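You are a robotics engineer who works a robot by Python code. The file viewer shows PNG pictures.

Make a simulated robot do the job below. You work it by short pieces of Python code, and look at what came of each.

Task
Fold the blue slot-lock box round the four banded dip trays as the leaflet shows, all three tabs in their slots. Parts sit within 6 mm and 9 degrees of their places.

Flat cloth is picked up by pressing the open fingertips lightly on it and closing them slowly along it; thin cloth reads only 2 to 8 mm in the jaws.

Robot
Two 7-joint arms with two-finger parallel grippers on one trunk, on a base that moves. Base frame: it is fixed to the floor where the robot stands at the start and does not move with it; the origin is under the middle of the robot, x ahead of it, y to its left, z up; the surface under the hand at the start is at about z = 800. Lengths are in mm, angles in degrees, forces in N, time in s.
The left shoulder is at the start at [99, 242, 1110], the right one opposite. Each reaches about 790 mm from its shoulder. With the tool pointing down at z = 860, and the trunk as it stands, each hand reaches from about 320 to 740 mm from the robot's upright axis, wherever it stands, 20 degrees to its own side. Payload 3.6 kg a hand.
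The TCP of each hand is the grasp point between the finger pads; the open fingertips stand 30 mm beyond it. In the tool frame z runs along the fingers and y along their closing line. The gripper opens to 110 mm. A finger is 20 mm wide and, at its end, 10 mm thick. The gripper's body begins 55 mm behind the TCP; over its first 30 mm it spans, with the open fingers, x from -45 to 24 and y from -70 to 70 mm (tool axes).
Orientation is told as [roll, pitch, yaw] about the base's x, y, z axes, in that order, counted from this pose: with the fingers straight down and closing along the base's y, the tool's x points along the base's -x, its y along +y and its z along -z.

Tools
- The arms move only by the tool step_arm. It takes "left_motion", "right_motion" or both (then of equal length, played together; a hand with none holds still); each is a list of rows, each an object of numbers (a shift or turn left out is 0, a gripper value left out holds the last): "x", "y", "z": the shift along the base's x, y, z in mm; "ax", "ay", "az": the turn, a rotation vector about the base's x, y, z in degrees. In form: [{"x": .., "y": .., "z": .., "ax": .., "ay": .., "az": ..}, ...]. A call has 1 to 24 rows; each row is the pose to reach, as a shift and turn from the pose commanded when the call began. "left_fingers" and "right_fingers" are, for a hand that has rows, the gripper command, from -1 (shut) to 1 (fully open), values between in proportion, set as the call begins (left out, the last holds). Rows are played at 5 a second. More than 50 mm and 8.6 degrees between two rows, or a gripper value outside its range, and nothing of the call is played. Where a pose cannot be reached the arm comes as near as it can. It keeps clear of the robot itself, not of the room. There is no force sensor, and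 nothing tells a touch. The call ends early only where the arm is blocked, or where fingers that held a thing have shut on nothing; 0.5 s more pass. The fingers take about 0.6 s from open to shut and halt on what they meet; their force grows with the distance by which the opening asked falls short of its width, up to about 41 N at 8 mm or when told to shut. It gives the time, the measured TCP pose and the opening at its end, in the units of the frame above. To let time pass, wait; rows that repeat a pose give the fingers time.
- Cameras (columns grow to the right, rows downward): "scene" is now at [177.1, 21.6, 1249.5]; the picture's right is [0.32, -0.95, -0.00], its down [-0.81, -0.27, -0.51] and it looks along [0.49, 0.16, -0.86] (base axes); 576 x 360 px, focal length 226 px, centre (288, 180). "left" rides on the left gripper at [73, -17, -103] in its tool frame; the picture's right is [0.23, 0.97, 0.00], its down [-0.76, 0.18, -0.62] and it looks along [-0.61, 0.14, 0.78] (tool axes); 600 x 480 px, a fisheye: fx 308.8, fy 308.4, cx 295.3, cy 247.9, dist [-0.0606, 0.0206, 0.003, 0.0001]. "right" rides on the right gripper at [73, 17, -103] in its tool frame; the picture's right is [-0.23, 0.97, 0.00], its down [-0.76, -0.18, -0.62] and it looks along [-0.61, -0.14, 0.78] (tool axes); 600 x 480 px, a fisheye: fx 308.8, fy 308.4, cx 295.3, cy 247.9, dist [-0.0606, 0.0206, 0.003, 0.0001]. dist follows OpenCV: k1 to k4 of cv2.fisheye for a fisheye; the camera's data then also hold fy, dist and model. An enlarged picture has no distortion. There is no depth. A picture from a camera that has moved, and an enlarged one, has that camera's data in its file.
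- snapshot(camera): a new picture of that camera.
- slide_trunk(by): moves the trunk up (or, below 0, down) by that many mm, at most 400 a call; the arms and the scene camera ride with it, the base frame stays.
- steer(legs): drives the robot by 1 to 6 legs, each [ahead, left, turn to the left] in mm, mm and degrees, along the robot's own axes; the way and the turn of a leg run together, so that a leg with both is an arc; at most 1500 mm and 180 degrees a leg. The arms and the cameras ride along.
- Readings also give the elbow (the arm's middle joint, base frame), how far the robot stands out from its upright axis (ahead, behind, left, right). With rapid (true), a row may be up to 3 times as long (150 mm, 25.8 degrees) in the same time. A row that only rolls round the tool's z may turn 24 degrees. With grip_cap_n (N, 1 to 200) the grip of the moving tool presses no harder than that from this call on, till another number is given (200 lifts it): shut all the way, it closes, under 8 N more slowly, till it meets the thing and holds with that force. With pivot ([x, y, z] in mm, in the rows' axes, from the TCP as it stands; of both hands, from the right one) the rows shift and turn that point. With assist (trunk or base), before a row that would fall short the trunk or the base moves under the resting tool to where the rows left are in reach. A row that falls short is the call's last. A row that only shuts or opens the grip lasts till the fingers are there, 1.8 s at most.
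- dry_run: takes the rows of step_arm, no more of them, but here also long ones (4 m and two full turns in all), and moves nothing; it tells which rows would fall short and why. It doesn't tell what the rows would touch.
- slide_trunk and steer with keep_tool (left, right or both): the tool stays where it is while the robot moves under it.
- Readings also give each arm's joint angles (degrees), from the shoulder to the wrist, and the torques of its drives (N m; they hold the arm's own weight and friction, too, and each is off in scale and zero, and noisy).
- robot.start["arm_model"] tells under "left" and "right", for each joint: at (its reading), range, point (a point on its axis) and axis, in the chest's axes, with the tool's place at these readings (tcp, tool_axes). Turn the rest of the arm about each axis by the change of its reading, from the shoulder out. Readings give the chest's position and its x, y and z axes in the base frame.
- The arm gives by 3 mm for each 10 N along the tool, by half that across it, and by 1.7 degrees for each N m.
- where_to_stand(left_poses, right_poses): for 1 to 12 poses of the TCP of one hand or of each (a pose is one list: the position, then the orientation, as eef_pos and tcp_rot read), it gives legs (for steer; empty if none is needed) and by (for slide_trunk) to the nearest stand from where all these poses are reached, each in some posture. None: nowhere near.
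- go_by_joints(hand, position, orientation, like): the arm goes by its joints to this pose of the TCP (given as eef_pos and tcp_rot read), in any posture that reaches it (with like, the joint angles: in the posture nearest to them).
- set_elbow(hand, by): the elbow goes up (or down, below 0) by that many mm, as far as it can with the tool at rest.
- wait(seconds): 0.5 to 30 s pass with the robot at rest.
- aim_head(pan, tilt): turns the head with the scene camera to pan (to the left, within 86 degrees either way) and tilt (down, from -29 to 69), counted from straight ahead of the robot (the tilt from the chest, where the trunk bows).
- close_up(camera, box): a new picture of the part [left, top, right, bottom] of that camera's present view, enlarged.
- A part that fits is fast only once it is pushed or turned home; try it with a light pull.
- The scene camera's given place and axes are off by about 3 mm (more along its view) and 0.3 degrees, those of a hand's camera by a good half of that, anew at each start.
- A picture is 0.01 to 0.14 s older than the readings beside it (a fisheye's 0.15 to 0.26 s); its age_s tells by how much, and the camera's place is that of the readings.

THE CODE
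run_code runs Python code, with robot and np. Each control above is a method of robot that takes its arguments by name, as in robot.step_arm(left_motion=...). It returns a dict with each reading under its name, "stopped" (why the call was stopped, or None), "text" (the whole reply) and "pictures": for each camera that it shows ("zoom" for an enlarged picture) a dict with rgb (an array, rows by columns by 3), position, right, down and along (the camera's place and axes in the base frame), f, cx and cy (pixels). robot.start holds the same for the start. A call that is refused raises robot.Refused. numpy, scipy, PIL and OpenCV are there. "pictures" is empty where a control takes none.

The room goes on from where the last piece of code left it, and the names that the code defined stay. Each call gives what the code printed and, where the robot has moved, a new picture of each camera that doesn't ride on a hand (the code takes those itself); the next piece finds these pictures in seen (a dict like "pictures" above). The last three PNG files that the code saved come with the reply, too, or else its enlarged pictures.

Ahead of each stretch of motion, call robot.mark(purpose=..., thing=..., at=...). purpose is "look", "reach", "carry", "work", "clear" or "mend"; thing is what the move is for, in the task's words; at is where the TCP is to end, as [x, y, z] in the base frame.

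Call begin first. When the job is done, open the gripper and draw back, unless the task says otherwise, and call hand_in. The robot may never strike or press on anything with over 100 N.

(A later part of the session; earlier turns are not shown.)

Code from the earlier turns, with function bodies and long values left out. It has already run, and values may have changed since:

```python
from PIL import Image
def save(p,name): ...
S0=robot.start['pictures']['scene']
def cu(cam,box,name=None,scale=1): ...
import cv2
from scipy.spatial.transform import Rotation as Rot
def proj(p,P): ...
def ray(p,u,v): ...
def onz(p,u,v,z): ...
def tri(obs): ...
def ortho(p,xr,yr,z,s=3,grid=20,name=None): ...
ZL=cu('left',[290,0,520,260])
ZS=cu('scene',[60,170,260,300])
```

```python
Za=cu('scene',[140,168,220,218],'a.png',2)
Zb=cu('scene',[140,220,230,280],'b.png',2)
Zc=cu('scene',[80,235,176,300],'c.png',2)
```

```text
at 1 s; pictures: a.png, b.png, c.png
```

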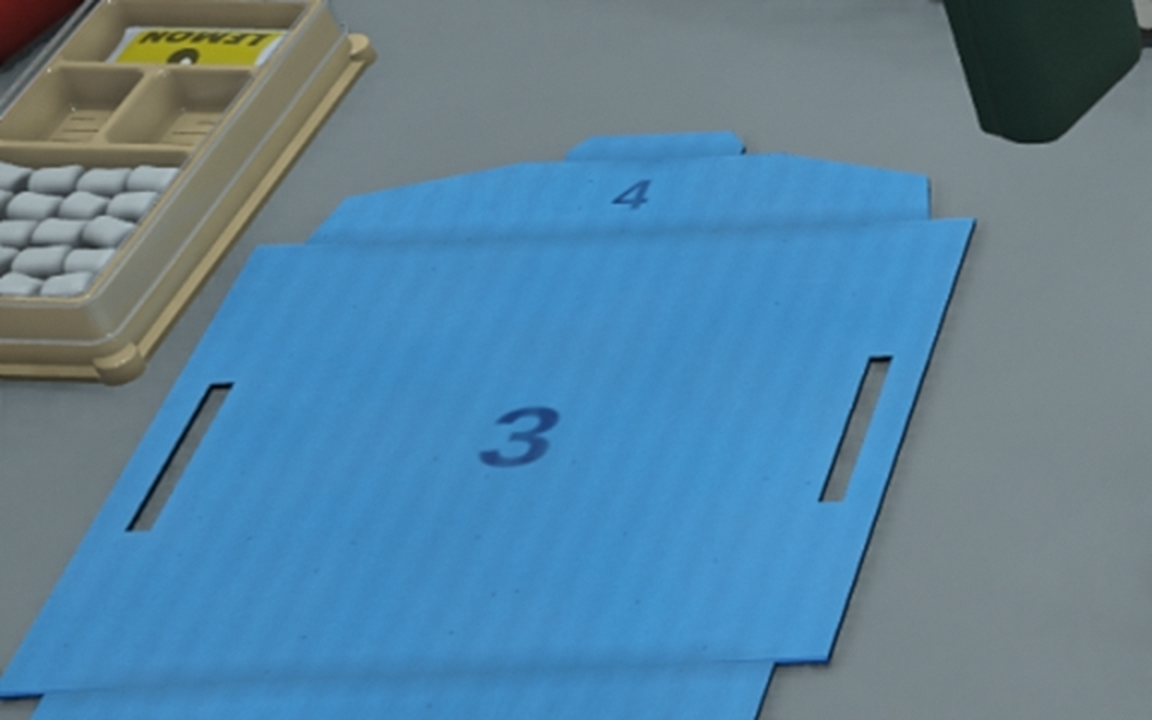

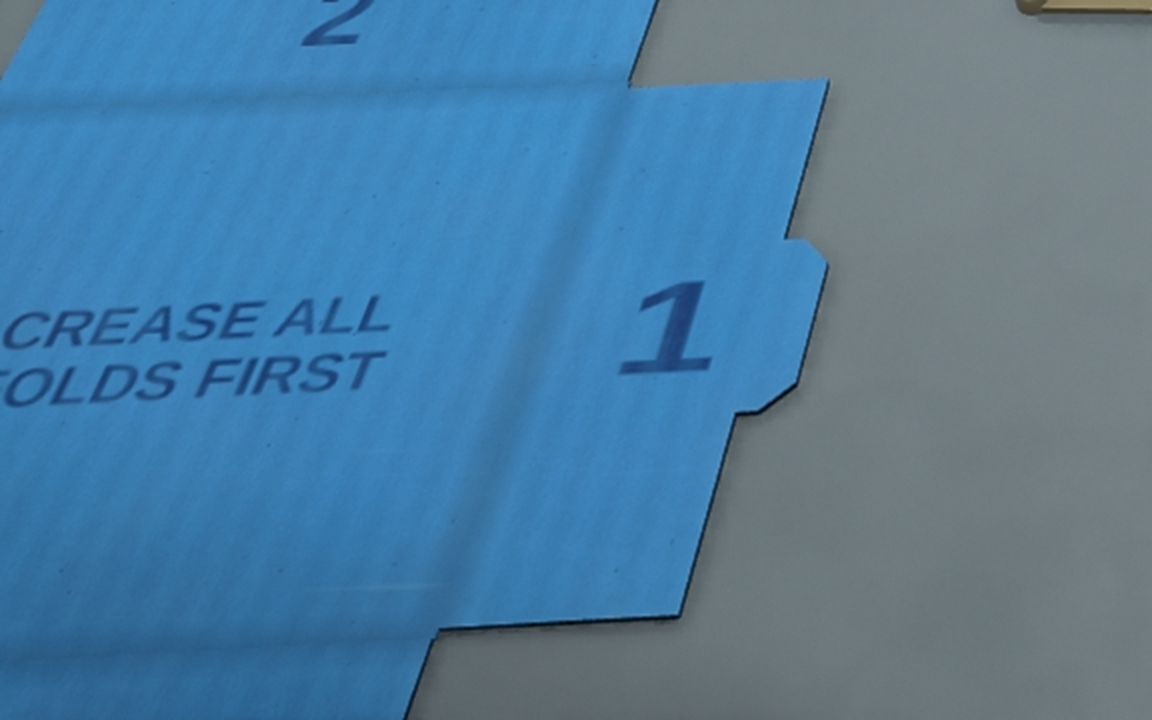

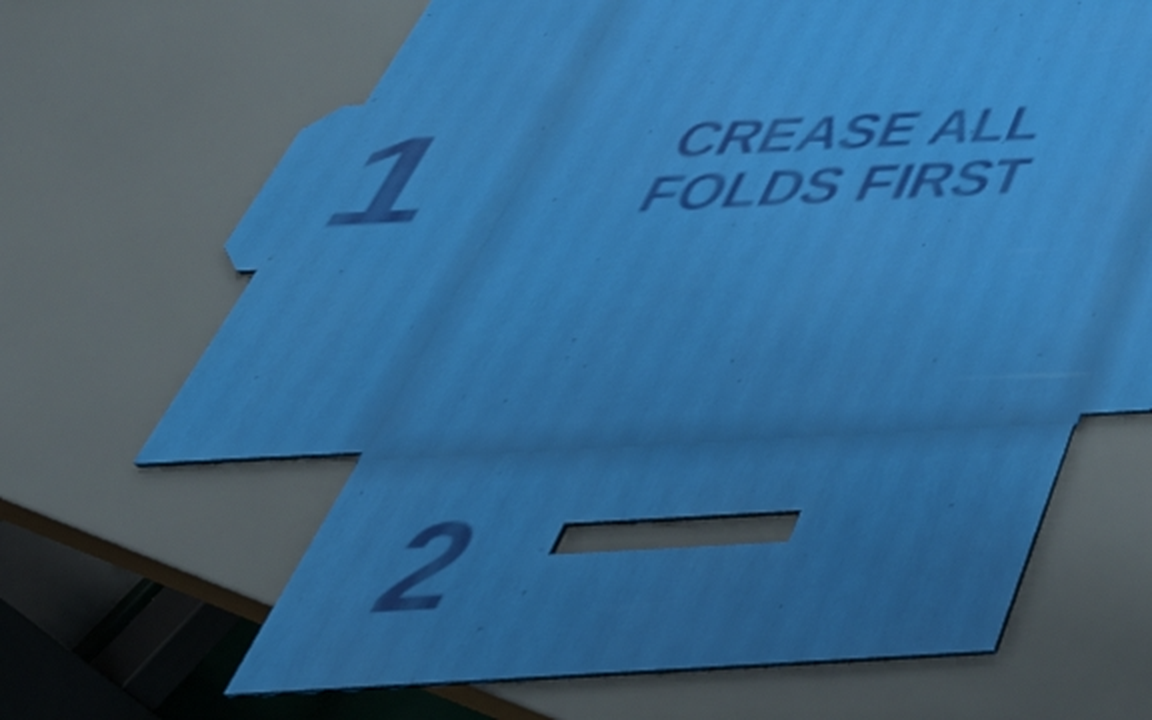

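```python
def frame(o,yaw):
    a=np.radians(yaw); return np.array(o,float),np.array([[np.cos(a),-np.sin(a),0],[np.sin(a),np.cos(a),0],[0,0,1]])
def tiles(cam,pts,size=None):
    full=robot.snapshot(camera=cam)['pictures'][cam]
    H,W=full['rgb'].shape[:2]
    uv=proj(full,pts); lo=np.maximum(uv.min(0)-3,0); hi=np.minimum(uv.max(0)+3,[W,H])
    tw,th=size or ((96,60) if cam=='scene' else (100,100))
    out=[]
    nx=max(1,int(np.ceil((hi[0]-lo[0]-tw)/(tw*.8)))+1); ny=max(1,int(np.ceil((hi[1]-lo[1]-th)/(th*.8)))+1)
    for x in np.linspace(lo[0],max(lo[0],hi[0]-tw),nx):
        for y in np.linspace(lo[1],max(lo[1],hi[1]-th),ny):
            x=min(x,W-tw);y=min(y,H-th)
            try: out.append(cu(cam,[x,y,x+tw,y+th]))
            except robot.Refused as e: print(e)
    return [full]+out
def plane_img(ps,o,ex,ey,xr,yr,s=3,grid=10,name=None):
    # rows: -ex ; cols: -ey
    xs=xr[1]-(np.arange(int((xr[1]-xr[0])*s))+.5)/s; ys=yr[1]-(np.arange(int((yr[1]-yr[0])*s))+.5)/s
    X,Y=np.meshgrid(xs,ys,indexing='ij'); P=np.array(o)+X[...,None]*ex+Y[...,None]*ey
    im=np.zeros(X.shape+(3,),np.uint8)
    for p in ps:
        uv=proj(p,P).astype(np.float32)-0.5; H,W=p['rgb'].shape[:2]
        m=(uv[...,0]>2)&(uv[...,0]<W-3)&(uv[...,1]>2)&(uv[...,1]<H-3)
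        t=cv2.remap(p['rgb'],uv[...,0],uv[...,1],cv2.INTER_CUBIC); im[m]=t[m]
    if grid:
        ov=im.copy()
        gx=range(int(np.ceil(xr[0]/grid))*grid,int(xr[1])+1,grid); gy=range(int(np.ceil(yr[0]/grid))*grid,int(yr[1])+1,grid)
        for x in gx: r=int((xr[1]-x)*s); cv2.line(ov,(0,r),(im.shape[1],r),(255,255,0),1)
        for y in gy: c=int((yr[1]-y)*s); cv2.line(ov,(c,0),(c,im.shape[0]),(255,255,0),1)
        im=cv2.addWeighted(im,.8,ov,.2,0)
        for x in gx: cv2.putText(im,str(x),(0,int((xr[1]-x)*s)),0,.38,(255,255,0),1)
        for y in gy: cv2.putText(im,str(y),(int((yr[1]-y)*s),12+10*((y//grid)%2)),0,.38,(255,255,0),1)
    if name: Image.fromarray(im).save(name)
    return im
o,Rb=frame([356,452,801],24.7)
box=np.array([[a,b,0] for a in np.linspace(-120,290,6) for b in (-130,0,130)])@Rb.T+o
TS=tiles('scene',box); TL=tiles('left',box); TR=tiles('right',box)
print(len(TS),len(TL),len(TR))
for T,n in ((TS,'a'),(TL,'b'),(TR,'c')):
    plane_img(T,o,Rb[:,0],Rb[:,1],(-125,295),(-145,145),3.2,10,n+'.png')
```

```text
7 13 4
at 1 s; pictures: a.png, b.png, c.png
```

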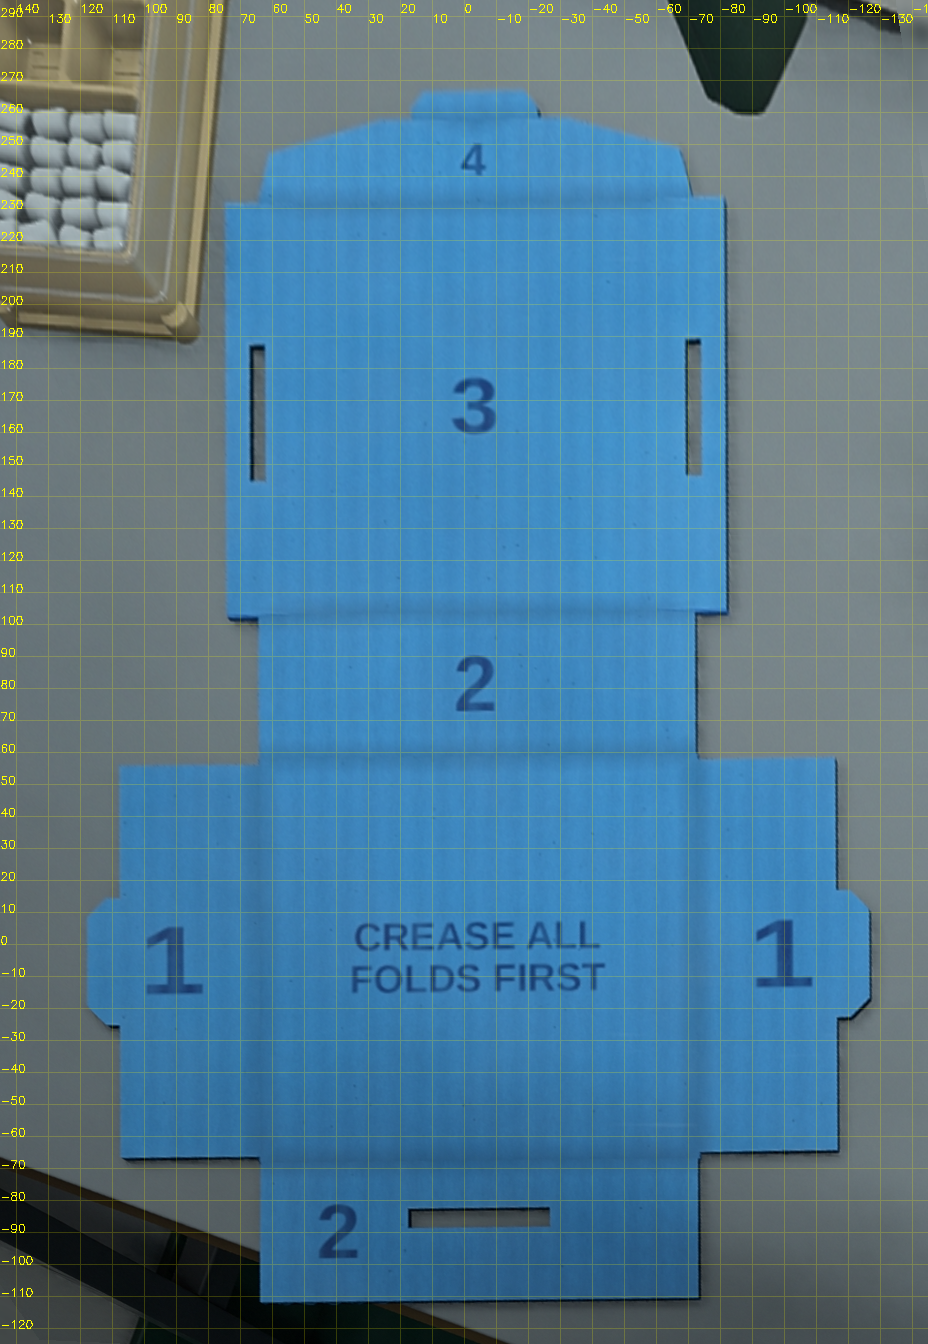

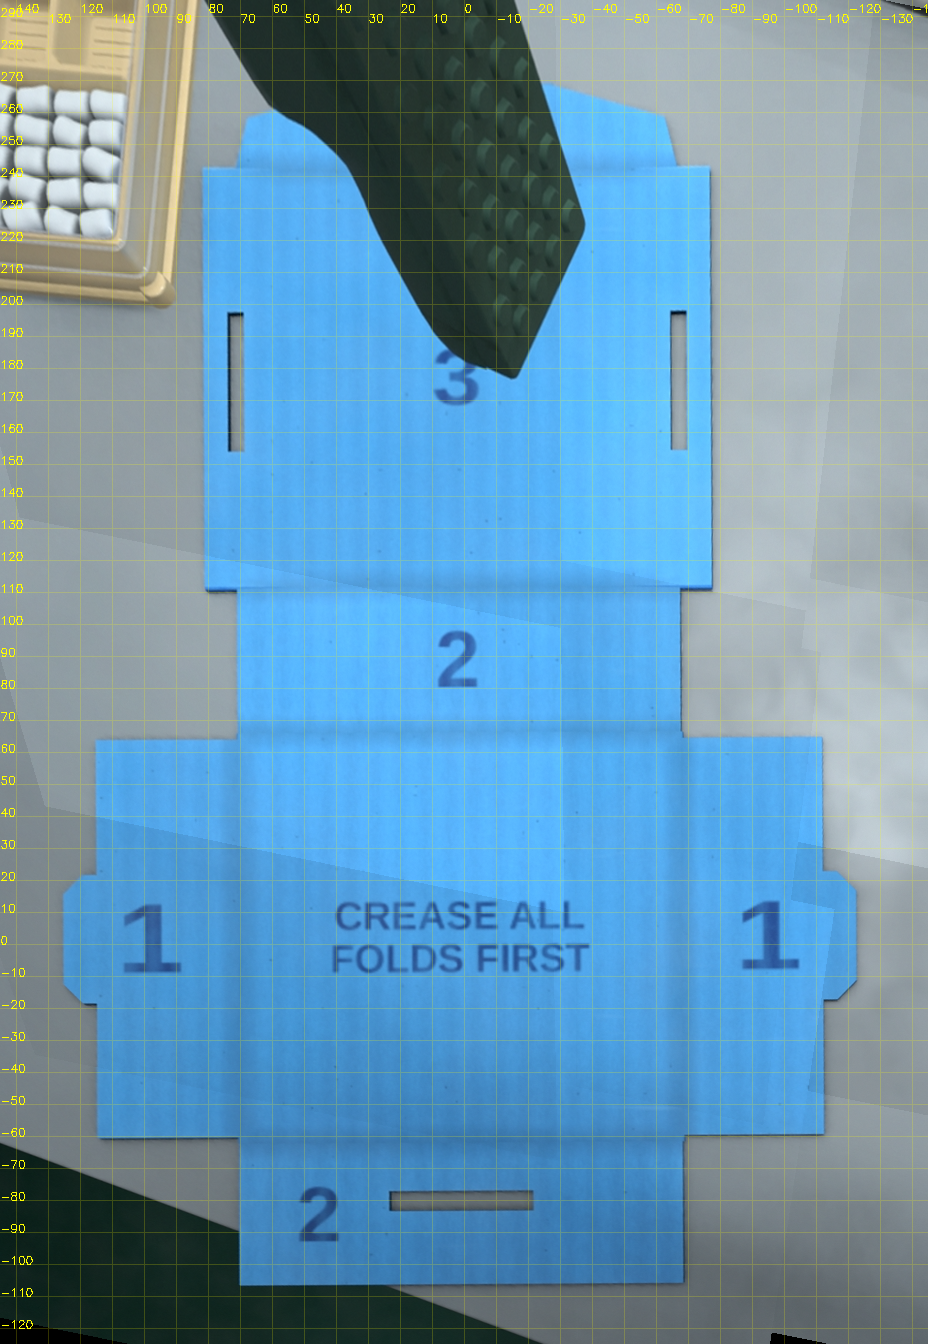

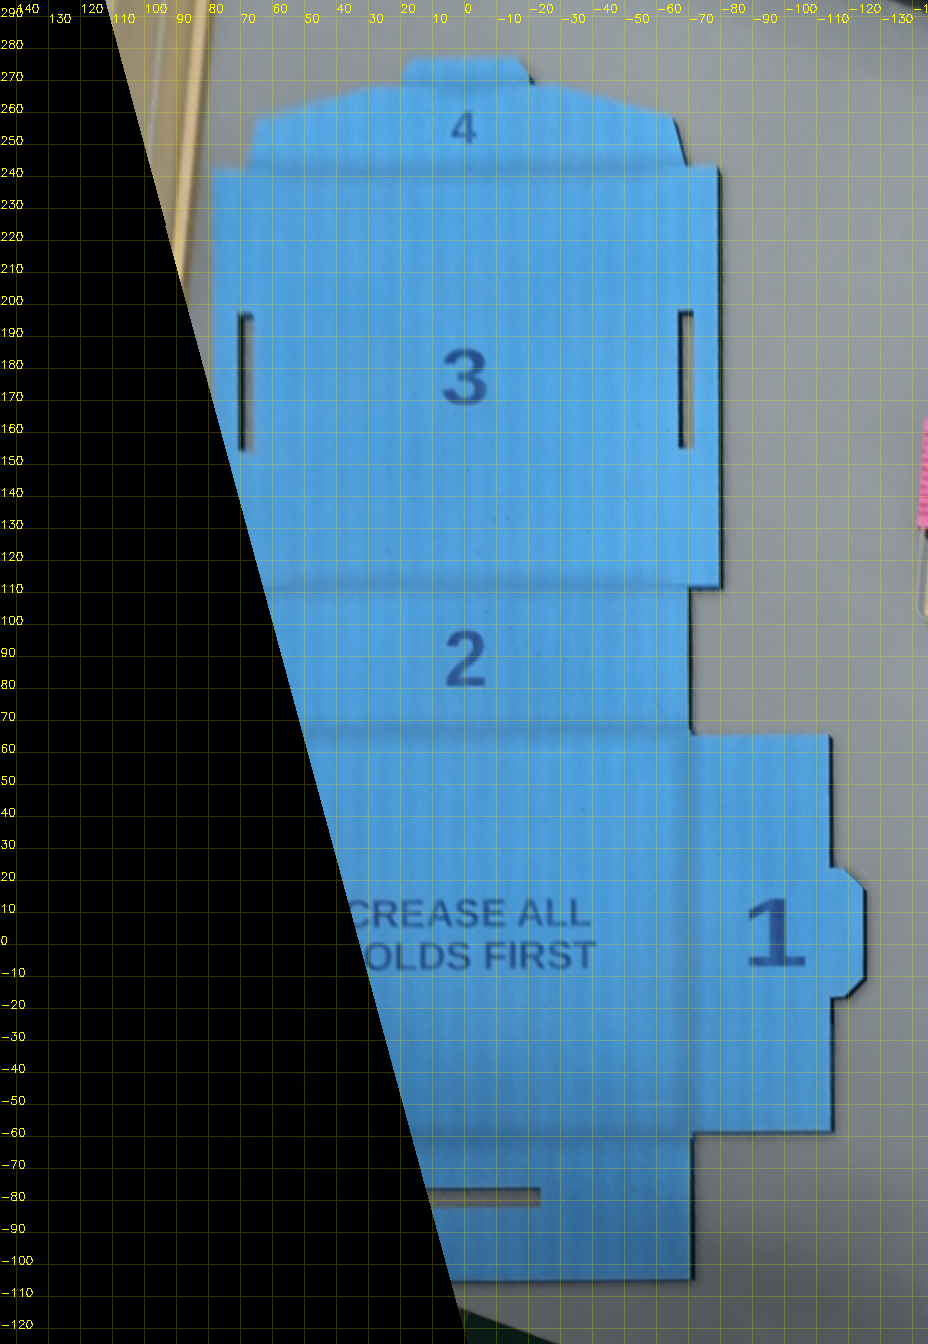

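```python
cu('left',[115,140,215,240],'a.png',1.5)
cu('scene',[325,165,385,225],'b.png',2)
cu('scene',[120,115,230,185],'c.png',2)
```

```text
at 1 s; pictures: a.png, b.png, c.png
```

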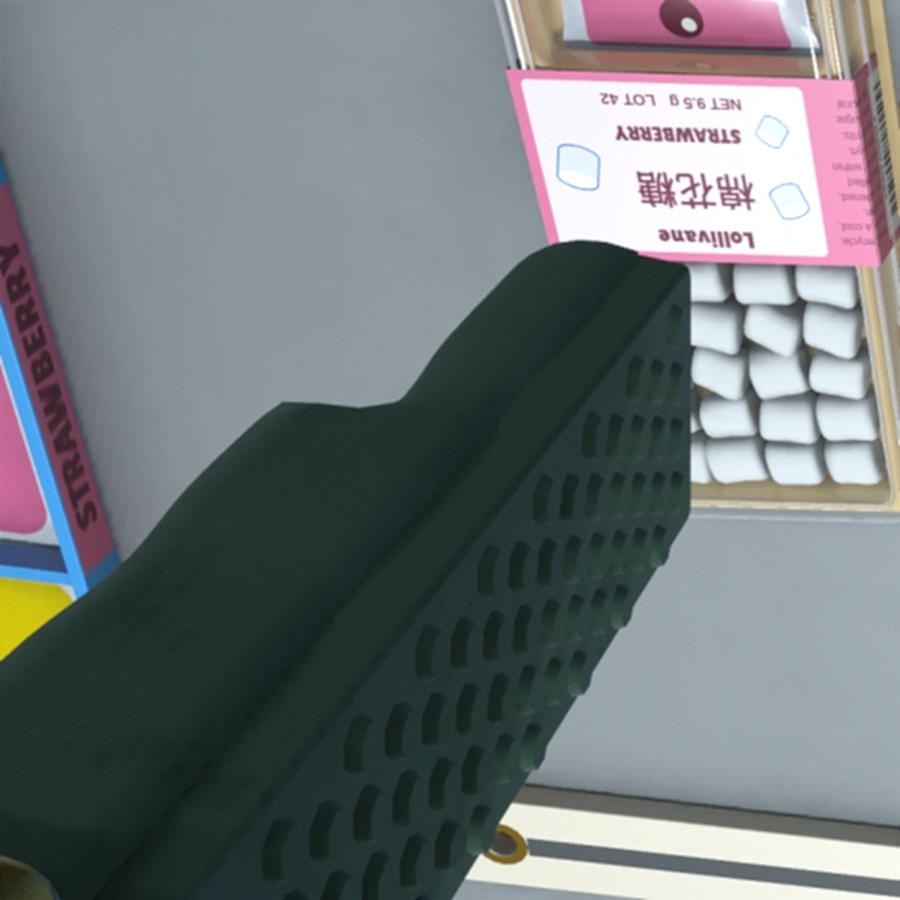

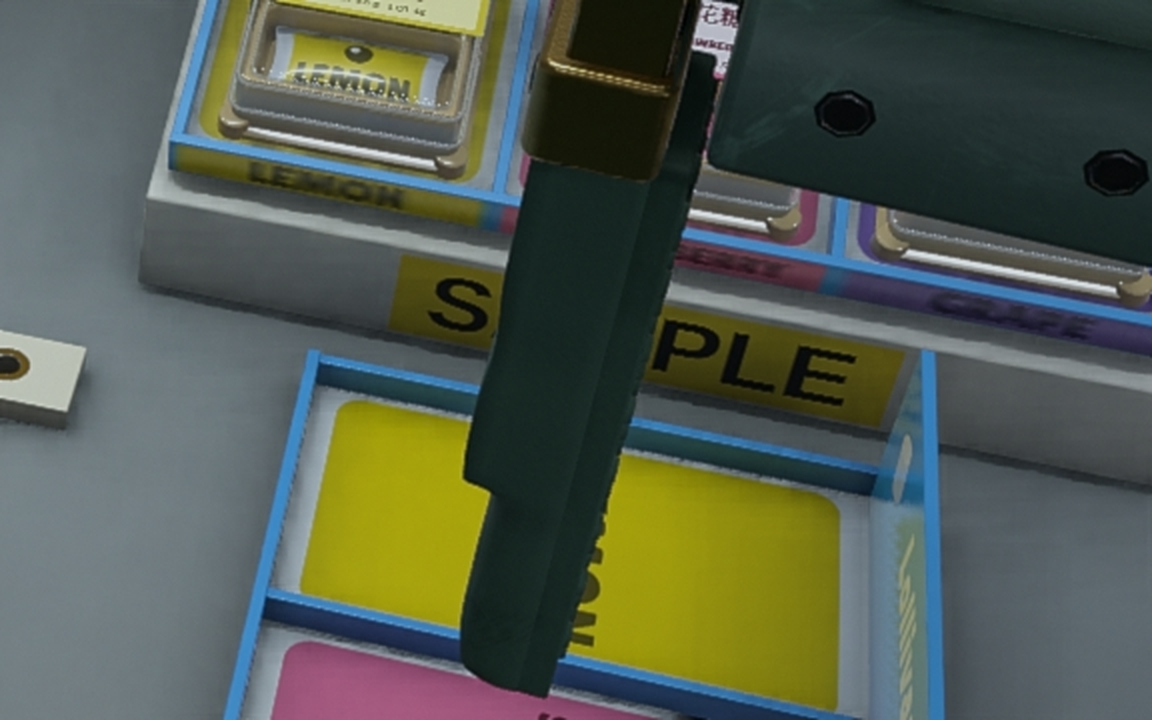

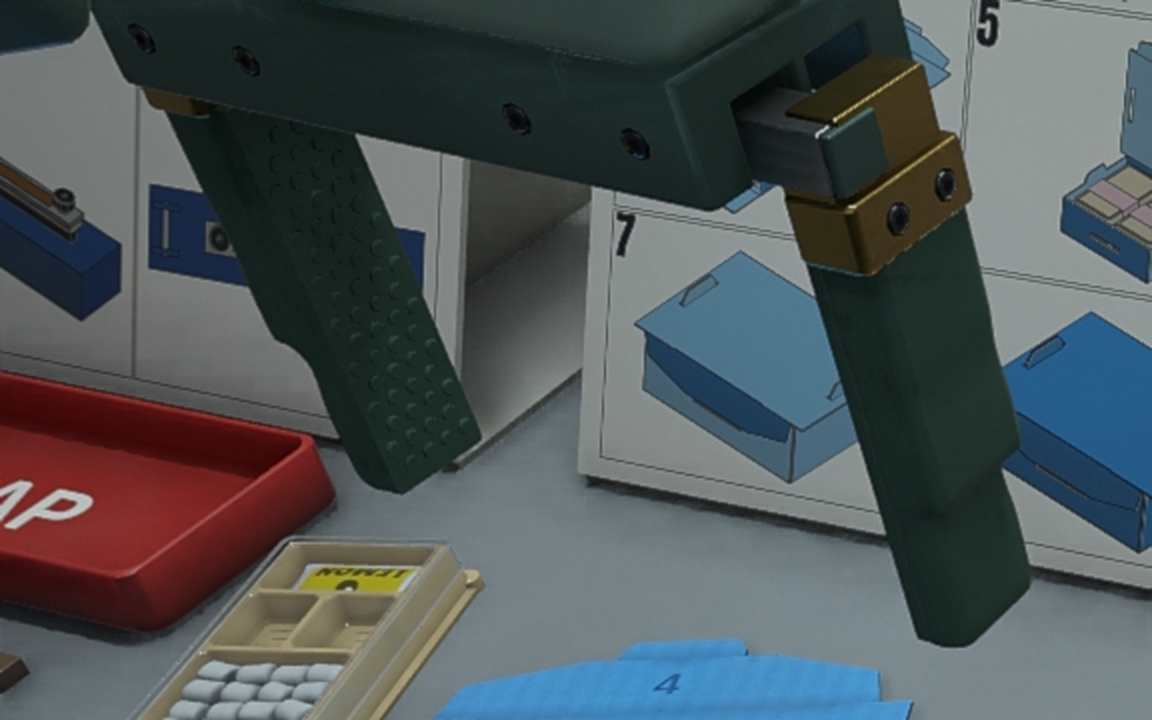

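```python
cu('scene',[320,60,576,260],'a.png',2)
cu('scene',[60,10,260,180],'b.png',2)
Image.fromarray(np.clip((S0['rgb']/255.)**0.55*255,0,255).astype(np.uint8)).resize((1440,900),Image.LANCZOS).save('c.png')
```

```text
at 1 s; pictures: a.png, b.png, c.png
```

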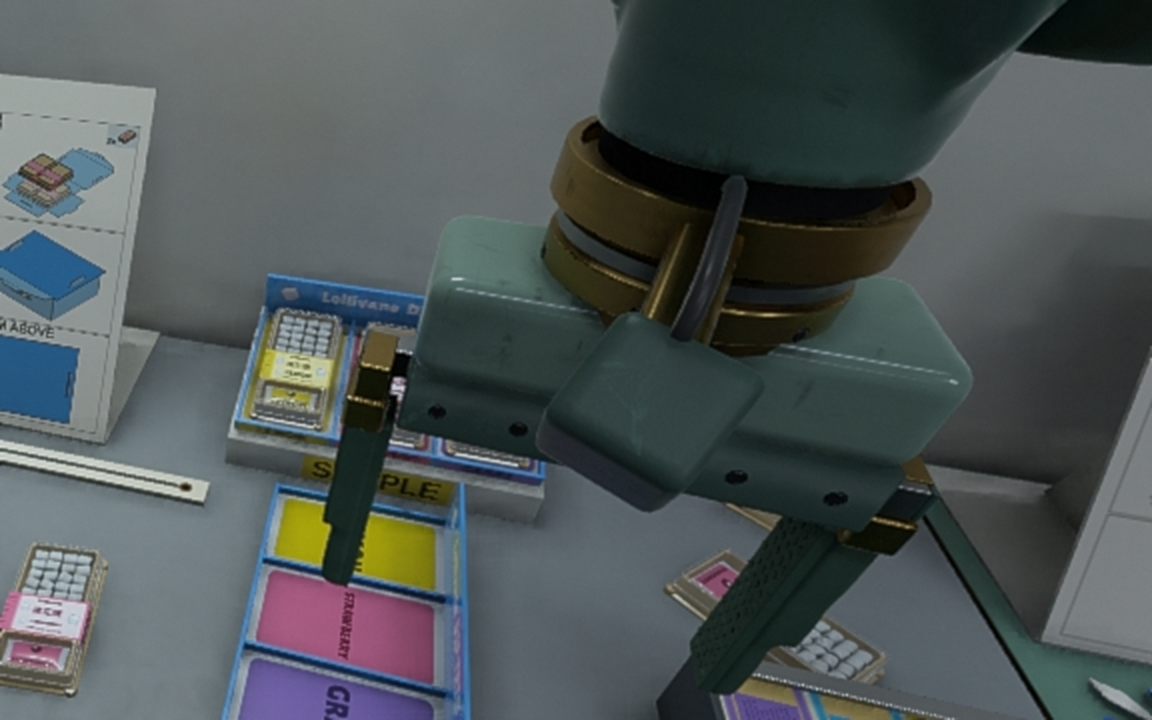

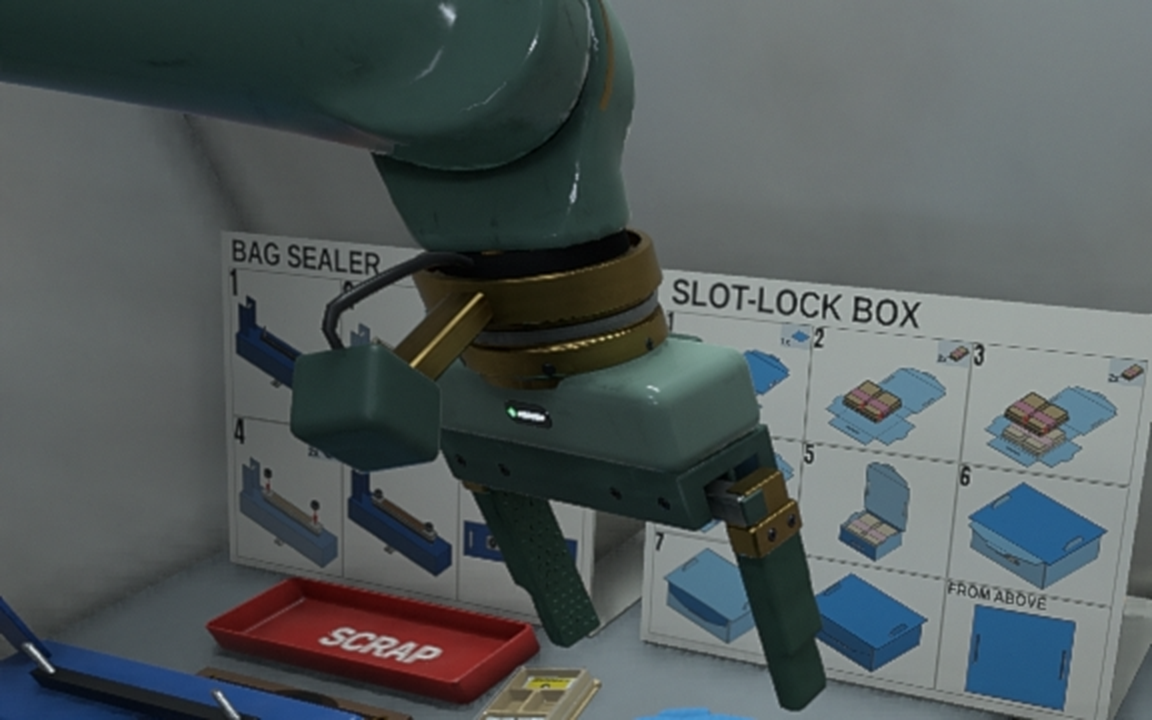

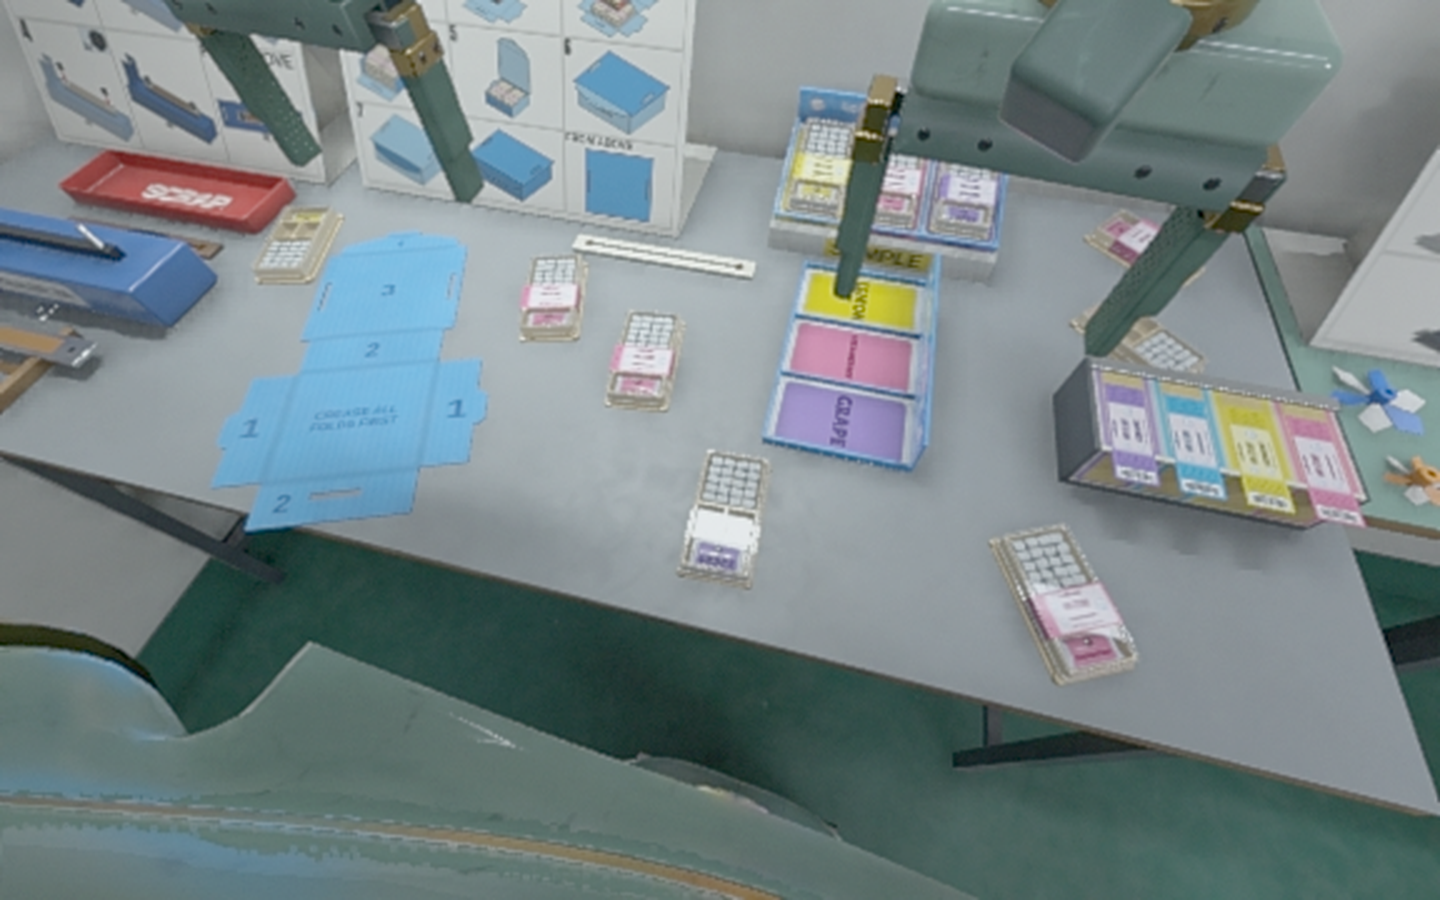

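```python
R0m=np.diag([-1.,1,-1])
def rpy2R(r): return Rot.from_euler('xyz',r,degrees=True).as_matrix()@R0m
def R2rpy(R): return Rot.from_matrix(R@R0m).as_euler('xyz',degrees=True)
print(onz(S0,58,264,0),onz(S0,92,220,0),onz(S0,112,232,30),onz(S0,382,304,30),onz(S0,290,314,200))
r=robot.snapshot(camera='scene'); print(r.keys()); print(r['text'])
```

```text
[   8.71765209 1243.53226968    0.        ] [ 262.68498301 1254.01211196    0.        ] [ 239.45209539 1068.10411741   30.        ] [ 359.44606275 -386.44118198   30.        ] [181.54329683  14.76090181 200.        ]
dict_keys(['stopped', 'text', 'taken', 'pictures'])
taken
at 1 s; pictures: none, as the robot has not moved
```

```python
st=dict(robot.start); st['left_eef_pos']=[429.0,323.4,1064.7]; st['right_eef_pos']=[411.5,-30.3,1073.5]
def pose(h,s=None):
    s=s or st; return np.array(s[h+'_eef_pos'],float),rpy2R(s[h+'_tcp_rot'])
def tipc(h,s=None):
    s=s or st; p,R=pose(h,s); w=s[h+'_gripper_width']/2
    return np.array([[10,-w,30],[-10,-w,30],[10,w,30],[-10,w,30]])@R.T+p
def crop_at(cam,P,half=150,pts=None,fix=lambda p:p):
    full=robot.snapshot(camera=cam)['pictures'][cam]; u,v=proj(fix(full),P)
    tw,th=(96,60) if cam=='scene' else (100,100); H,W=full['rgb'].shape[:2]
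    x=int(np.clip(u-tw/2,0,W-tw)); y=int(np.clip(v-th/2,0,H-th))
    z=cu(cam,[x,y,x+tw,y+th]); return z
ims=[];CAL=[]
for cam,h in (('left','left'),('right','right'),('scene','left'),('scene','right')):
    C=tipc(h)
    for k in (0,2):
        z=crop_at(cam,C[k:k+2].mean(0)); uv=proj(z,C[k:k+2]); c=uv.mean(0).round()
        M=np.array([[1.5,0,-1.5*(c[0]-120)+.25],[0,1.5,-1.5*(c[1]-120)+.25]])
        im=cv2.warpAffine((255*(z['rgb']/255.)**.55).astype(np.uint8),M,(360,360),flags=cv2.INTER_CUBIC)
        for q in uv: cv2.drawMarker(im,tuple(((q-c+120)*1.5).round().astype(int).tolist()),(255,0,0),cv2.MARKER_CROSS,9,1)
        ims.append(im); CAL.append((cam,z,c,C[k:k+2])); print(cam,h,((uv-c+120)*1.5).round(1).tolist())
Image.fromarray(np.vstack([np.hstack(ims[:4]),np.hstack(ims[4:])])).save('a.png')
```

```text
left left [[178.4, 46.7], [180.4, 313.0]]
left left [[242.1, 59.2], [117.6, 301.0]]
right right [[116.0, 60.5], [242.8, 299.7]]
right right [[179.8, 44.9], [179.7, 315.0]]
scene left [[148.7, 209.9], [212.2, 150.7]]
scene left [[142.8, 204.8], [216.4, 154.1]]
scene right [[188.8, 239.6], [170.1, 121.0]]
scene right [[169.3, 227.7], [191.7, 132.6]]
at 1 s; pictures: a.png
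```

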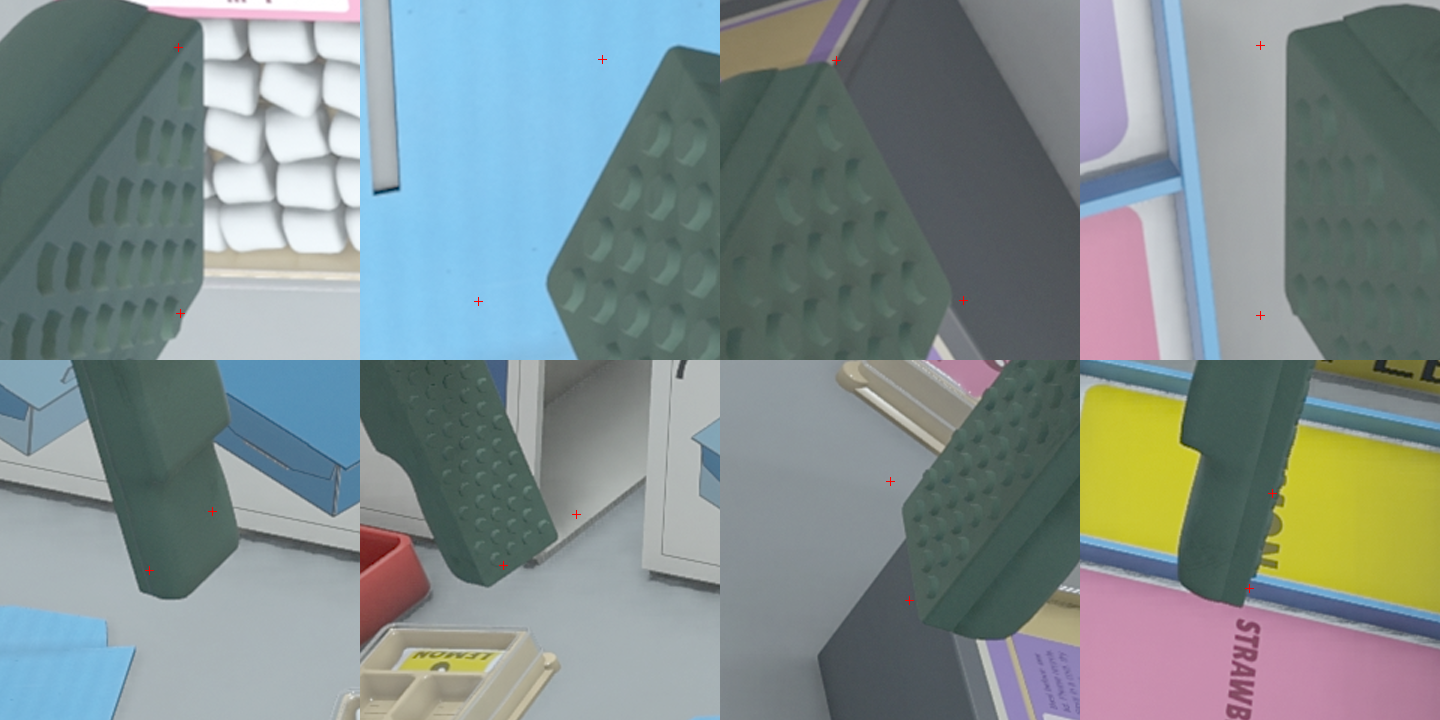

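```python
from scipy.optimize import least_squares
def meta(p): return {k:v for k,v in p.items() if k!='rgb'}
CORR={c:np.zeros(6) for c in ('scene','left','right')}
def fixp(p,cam,corr=None):
    c=(corr or CORR)[cam]; A=np.stack([p['right'],p['down'],p['along']],1)
    A2=A@Rot.from_rotvec(np.radians(c[3:])).as_matrix()
    q=dict(p); q['position']=p['position']+A@c[:3]; q['right'],q['down'],q['along']=A2.T; q['raw']=meta(p); q['cam']=cam
    return q
tipobs=[[(203,21),(203,292)],[(311,43),(185,284)],[(109,60),(234,298)],[(207,31),(205,300)],[(137,231),None],[(127,228),(199,179)],[(199,268),(181,151)],[(162,247),None]]
hs=['left','left','right','right','left','left','right','right']
OBT=[]
for i,((cam,z,c,C),ob) in enumerate(zip(CAL,tipobs)):
    for j,q in enumerate(ob):
        if q: OBT.append((cam,meta(z),np.array(q)/1.5+c-120,pose(hs[i]),st[hs[i]+'_gripper_width']/2,(1,-1)[j],(-1,1)[i%2]))
names=['fLB','fRB','LWf','LWr','RWf','RWr','NL','NR','FL','FR']
pix={'scene':[(261,1301),(699,1299),(122,1157),(119,767),(838,1150),(835,758),(228,617),(727,610),(225,203),(725,198)],
'left':[(240,1285),(683,1282),(98,1138),(96,740),(824,1134),(822,737),(206,589),(712,586),(203,168),(710,166)],
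'right':[None,(691,1279),None,None,(831,1130),(828,734),None,(720,586),(212,168),(717,166)]}
OBB=[]
for cam,T in (('scene',TS),('left',TL),('right',TR)):
    for n,q in zip(names,pix[cam]):
        if q:
            P=o+Rb[:,0]*(295-q[1]/3.2)+Rb[:,1]*(145-q[0]/3.2); OBB.append((cam,meta(T[0]),proj(T[0],P),n))
def bpts(d):
    fw,fy,sx,sy,l0,l1,ly=d
    return dict(fLB=(-fw,fy),fRB=(-fw,-fy),LWf=(-sx,sy),LWr=(sx,sy),RWf=(-sx,-sy),RWr=(sx,-sy),NL=(l0,ly),NR=(l0,-ly),FL=(l1,ly),FR=(l1,-ly))
def rayres(p,uv,P):
    d=ray(p,*uv); e=P-p['position']; return e-d*(e@d)
def ba(extra=lambda corr,x:[],zprior=(801.5,3)):
    def res(x):
        corr={c:x[6*i:6*i+6] for i,c in enumerate(('scene','left','right'))}; r=[]
        r+=list(x[:6]/[2.5,2.5,4,.25,.25,.25])+list(x[6:12]/[1.4,1.4,2,.15,.15,.15])+list(x[12:18]/[1.4,1.4,2,.15,.15,.15])
        r+=[(x[18]-.4)/.4,x[19]/.4,(x[22]-zprior[0])/zprior[1]]
        for cam,p,uv,(t,R),w,sx,sy in OBT:
            r+=list(rayres(fixp(p,cam,corr),uv,t+R@[10*sx,sy*(w+x[18]),30+x[19]])/(.35 if cam=='scene' else .2))
        oo,RR=frame(x[20:23],x[23]); B=bpts(x[24:31])
        for cam,p,uv,n in OBB: r+=list(rayres(fixp(p,cam,corr),uv,oo+RR@[*B[n],0])/.4)
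        return np.array(r+list(extra(corr,x)))
    s=least_squares(res,np.r_[np.zeros(20),356,452,801,24.7,108,69,62,113,109,240,79])
    sd=np.sqrt(np.diag(np.linalg.inv(s.jac.T@s.jac)))
    return s.x,sd,s.fun
np.set_printoptions(precision=2,suppress=True,linewidth=160)
x,sd,f=ba(); print(x[:18].reshape(3,6)); print(sd[:18].reshape(3,6)); print(x[18:],sd[18:]); print(np.sqrt((f**2).mean()),abs(f).max())
CORR={c:x[6*i:6*i+6] for i,c in enumerate(('scene','left','right'))}
```

```text
[[ 1.81 -2.13  2.44  0.27 -0.03  0.27]
 [-2.76  0.73  2.4  -0.09 -0.13 -0.05]
 [-0.48  0.18  1.53 -0.03 -0.03  0.08]]
[[0.64 0.59 0.43 0.08 0.08 0.05]
 [0.3  0.36 0.52 0.1  0.09 0.06]
 [0.19 0.34 0.52 0.09 0.05 0.04]]
[  0.6   -0.06 360.99 450.32 800.98  24.97 107.75  68.83  61.72 112.81 108.75 239.64  78.8 ] [0.14 0.38 0.48 0.63 0.82 0.07 0.29 0.26 0.18 0.26 0.33 0.6  0.2 ]
0.5449361238135353 1.9744569720188112
at 1 s; pictures: none, as the robot has not moved
```

```python
BO,BR=frame([361.0,450.3,800],24.97)
def B(u,v,z=0): return BO+BR@np.array([u,v,z],float)
def toB(P): return (np.asarray(P)-BO)@BR
def ftiles(cam,pts,size=None): return [fixp(p,cam) for p in tiles(cam,np.asarray(pts,float),size)]
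def fcu(cam,box,name=None,scale=1): return fixp(cu(cam,box,name,scale),cam)
def snap(cam,name=None,scale=1):
    p=robot.snapshot(camera=cam)['pictures'][cam]
    if name: Image.fromarray(p['rgb']).resize((int(p['rgb'].shape[1]*scale),int(p['rgb'].shape[0]*scale)),Image.LANCZOS).save(name)
    return fixp(p,cam)
def look(cam,pts,name=None,scale=2,pad=4):
    full=snap(cam); uv=proj(full,np.asarray(pts,float)); H,W=full['rgb'].shape[:2]
    lo=uv.min(0)-pad; hi=uv.max(0)+pad; c=(lo+hi)/2; mn=np.array([96,60]) if cam=='scene' else np.array([60,60])
    sz=np.maximum(hi-lo,mn); lo=np.clip(c-sz/2,0,[W-10,H-10]); hi=np.clip(c+sz/2,10,[W,H])
    return fcu(cam,[*lo,*hi],name,scale)
def around(P,r,rz=None):
    rz=r if rz is None else rz
    return np.array([[a*r,b*r,c*rz] for a in (-1,1) for b in (-1,1) for c in (-1,1)])+P
pb=np.array([[445,180,800],[445,235,800],[565,250,822],[570,190,822]])
ZB1=look('scene',pb,'a.png',2); ZB2=look('right',pb,'b.png',2)
pa=np.array([[495,350,800],[512,295,800],[600,392,800],[622,335,822]])
ZA3=look('left',pa,'c.png',2)
```

```text
at 1 s; pictures: a.png, b.png, c.png
```

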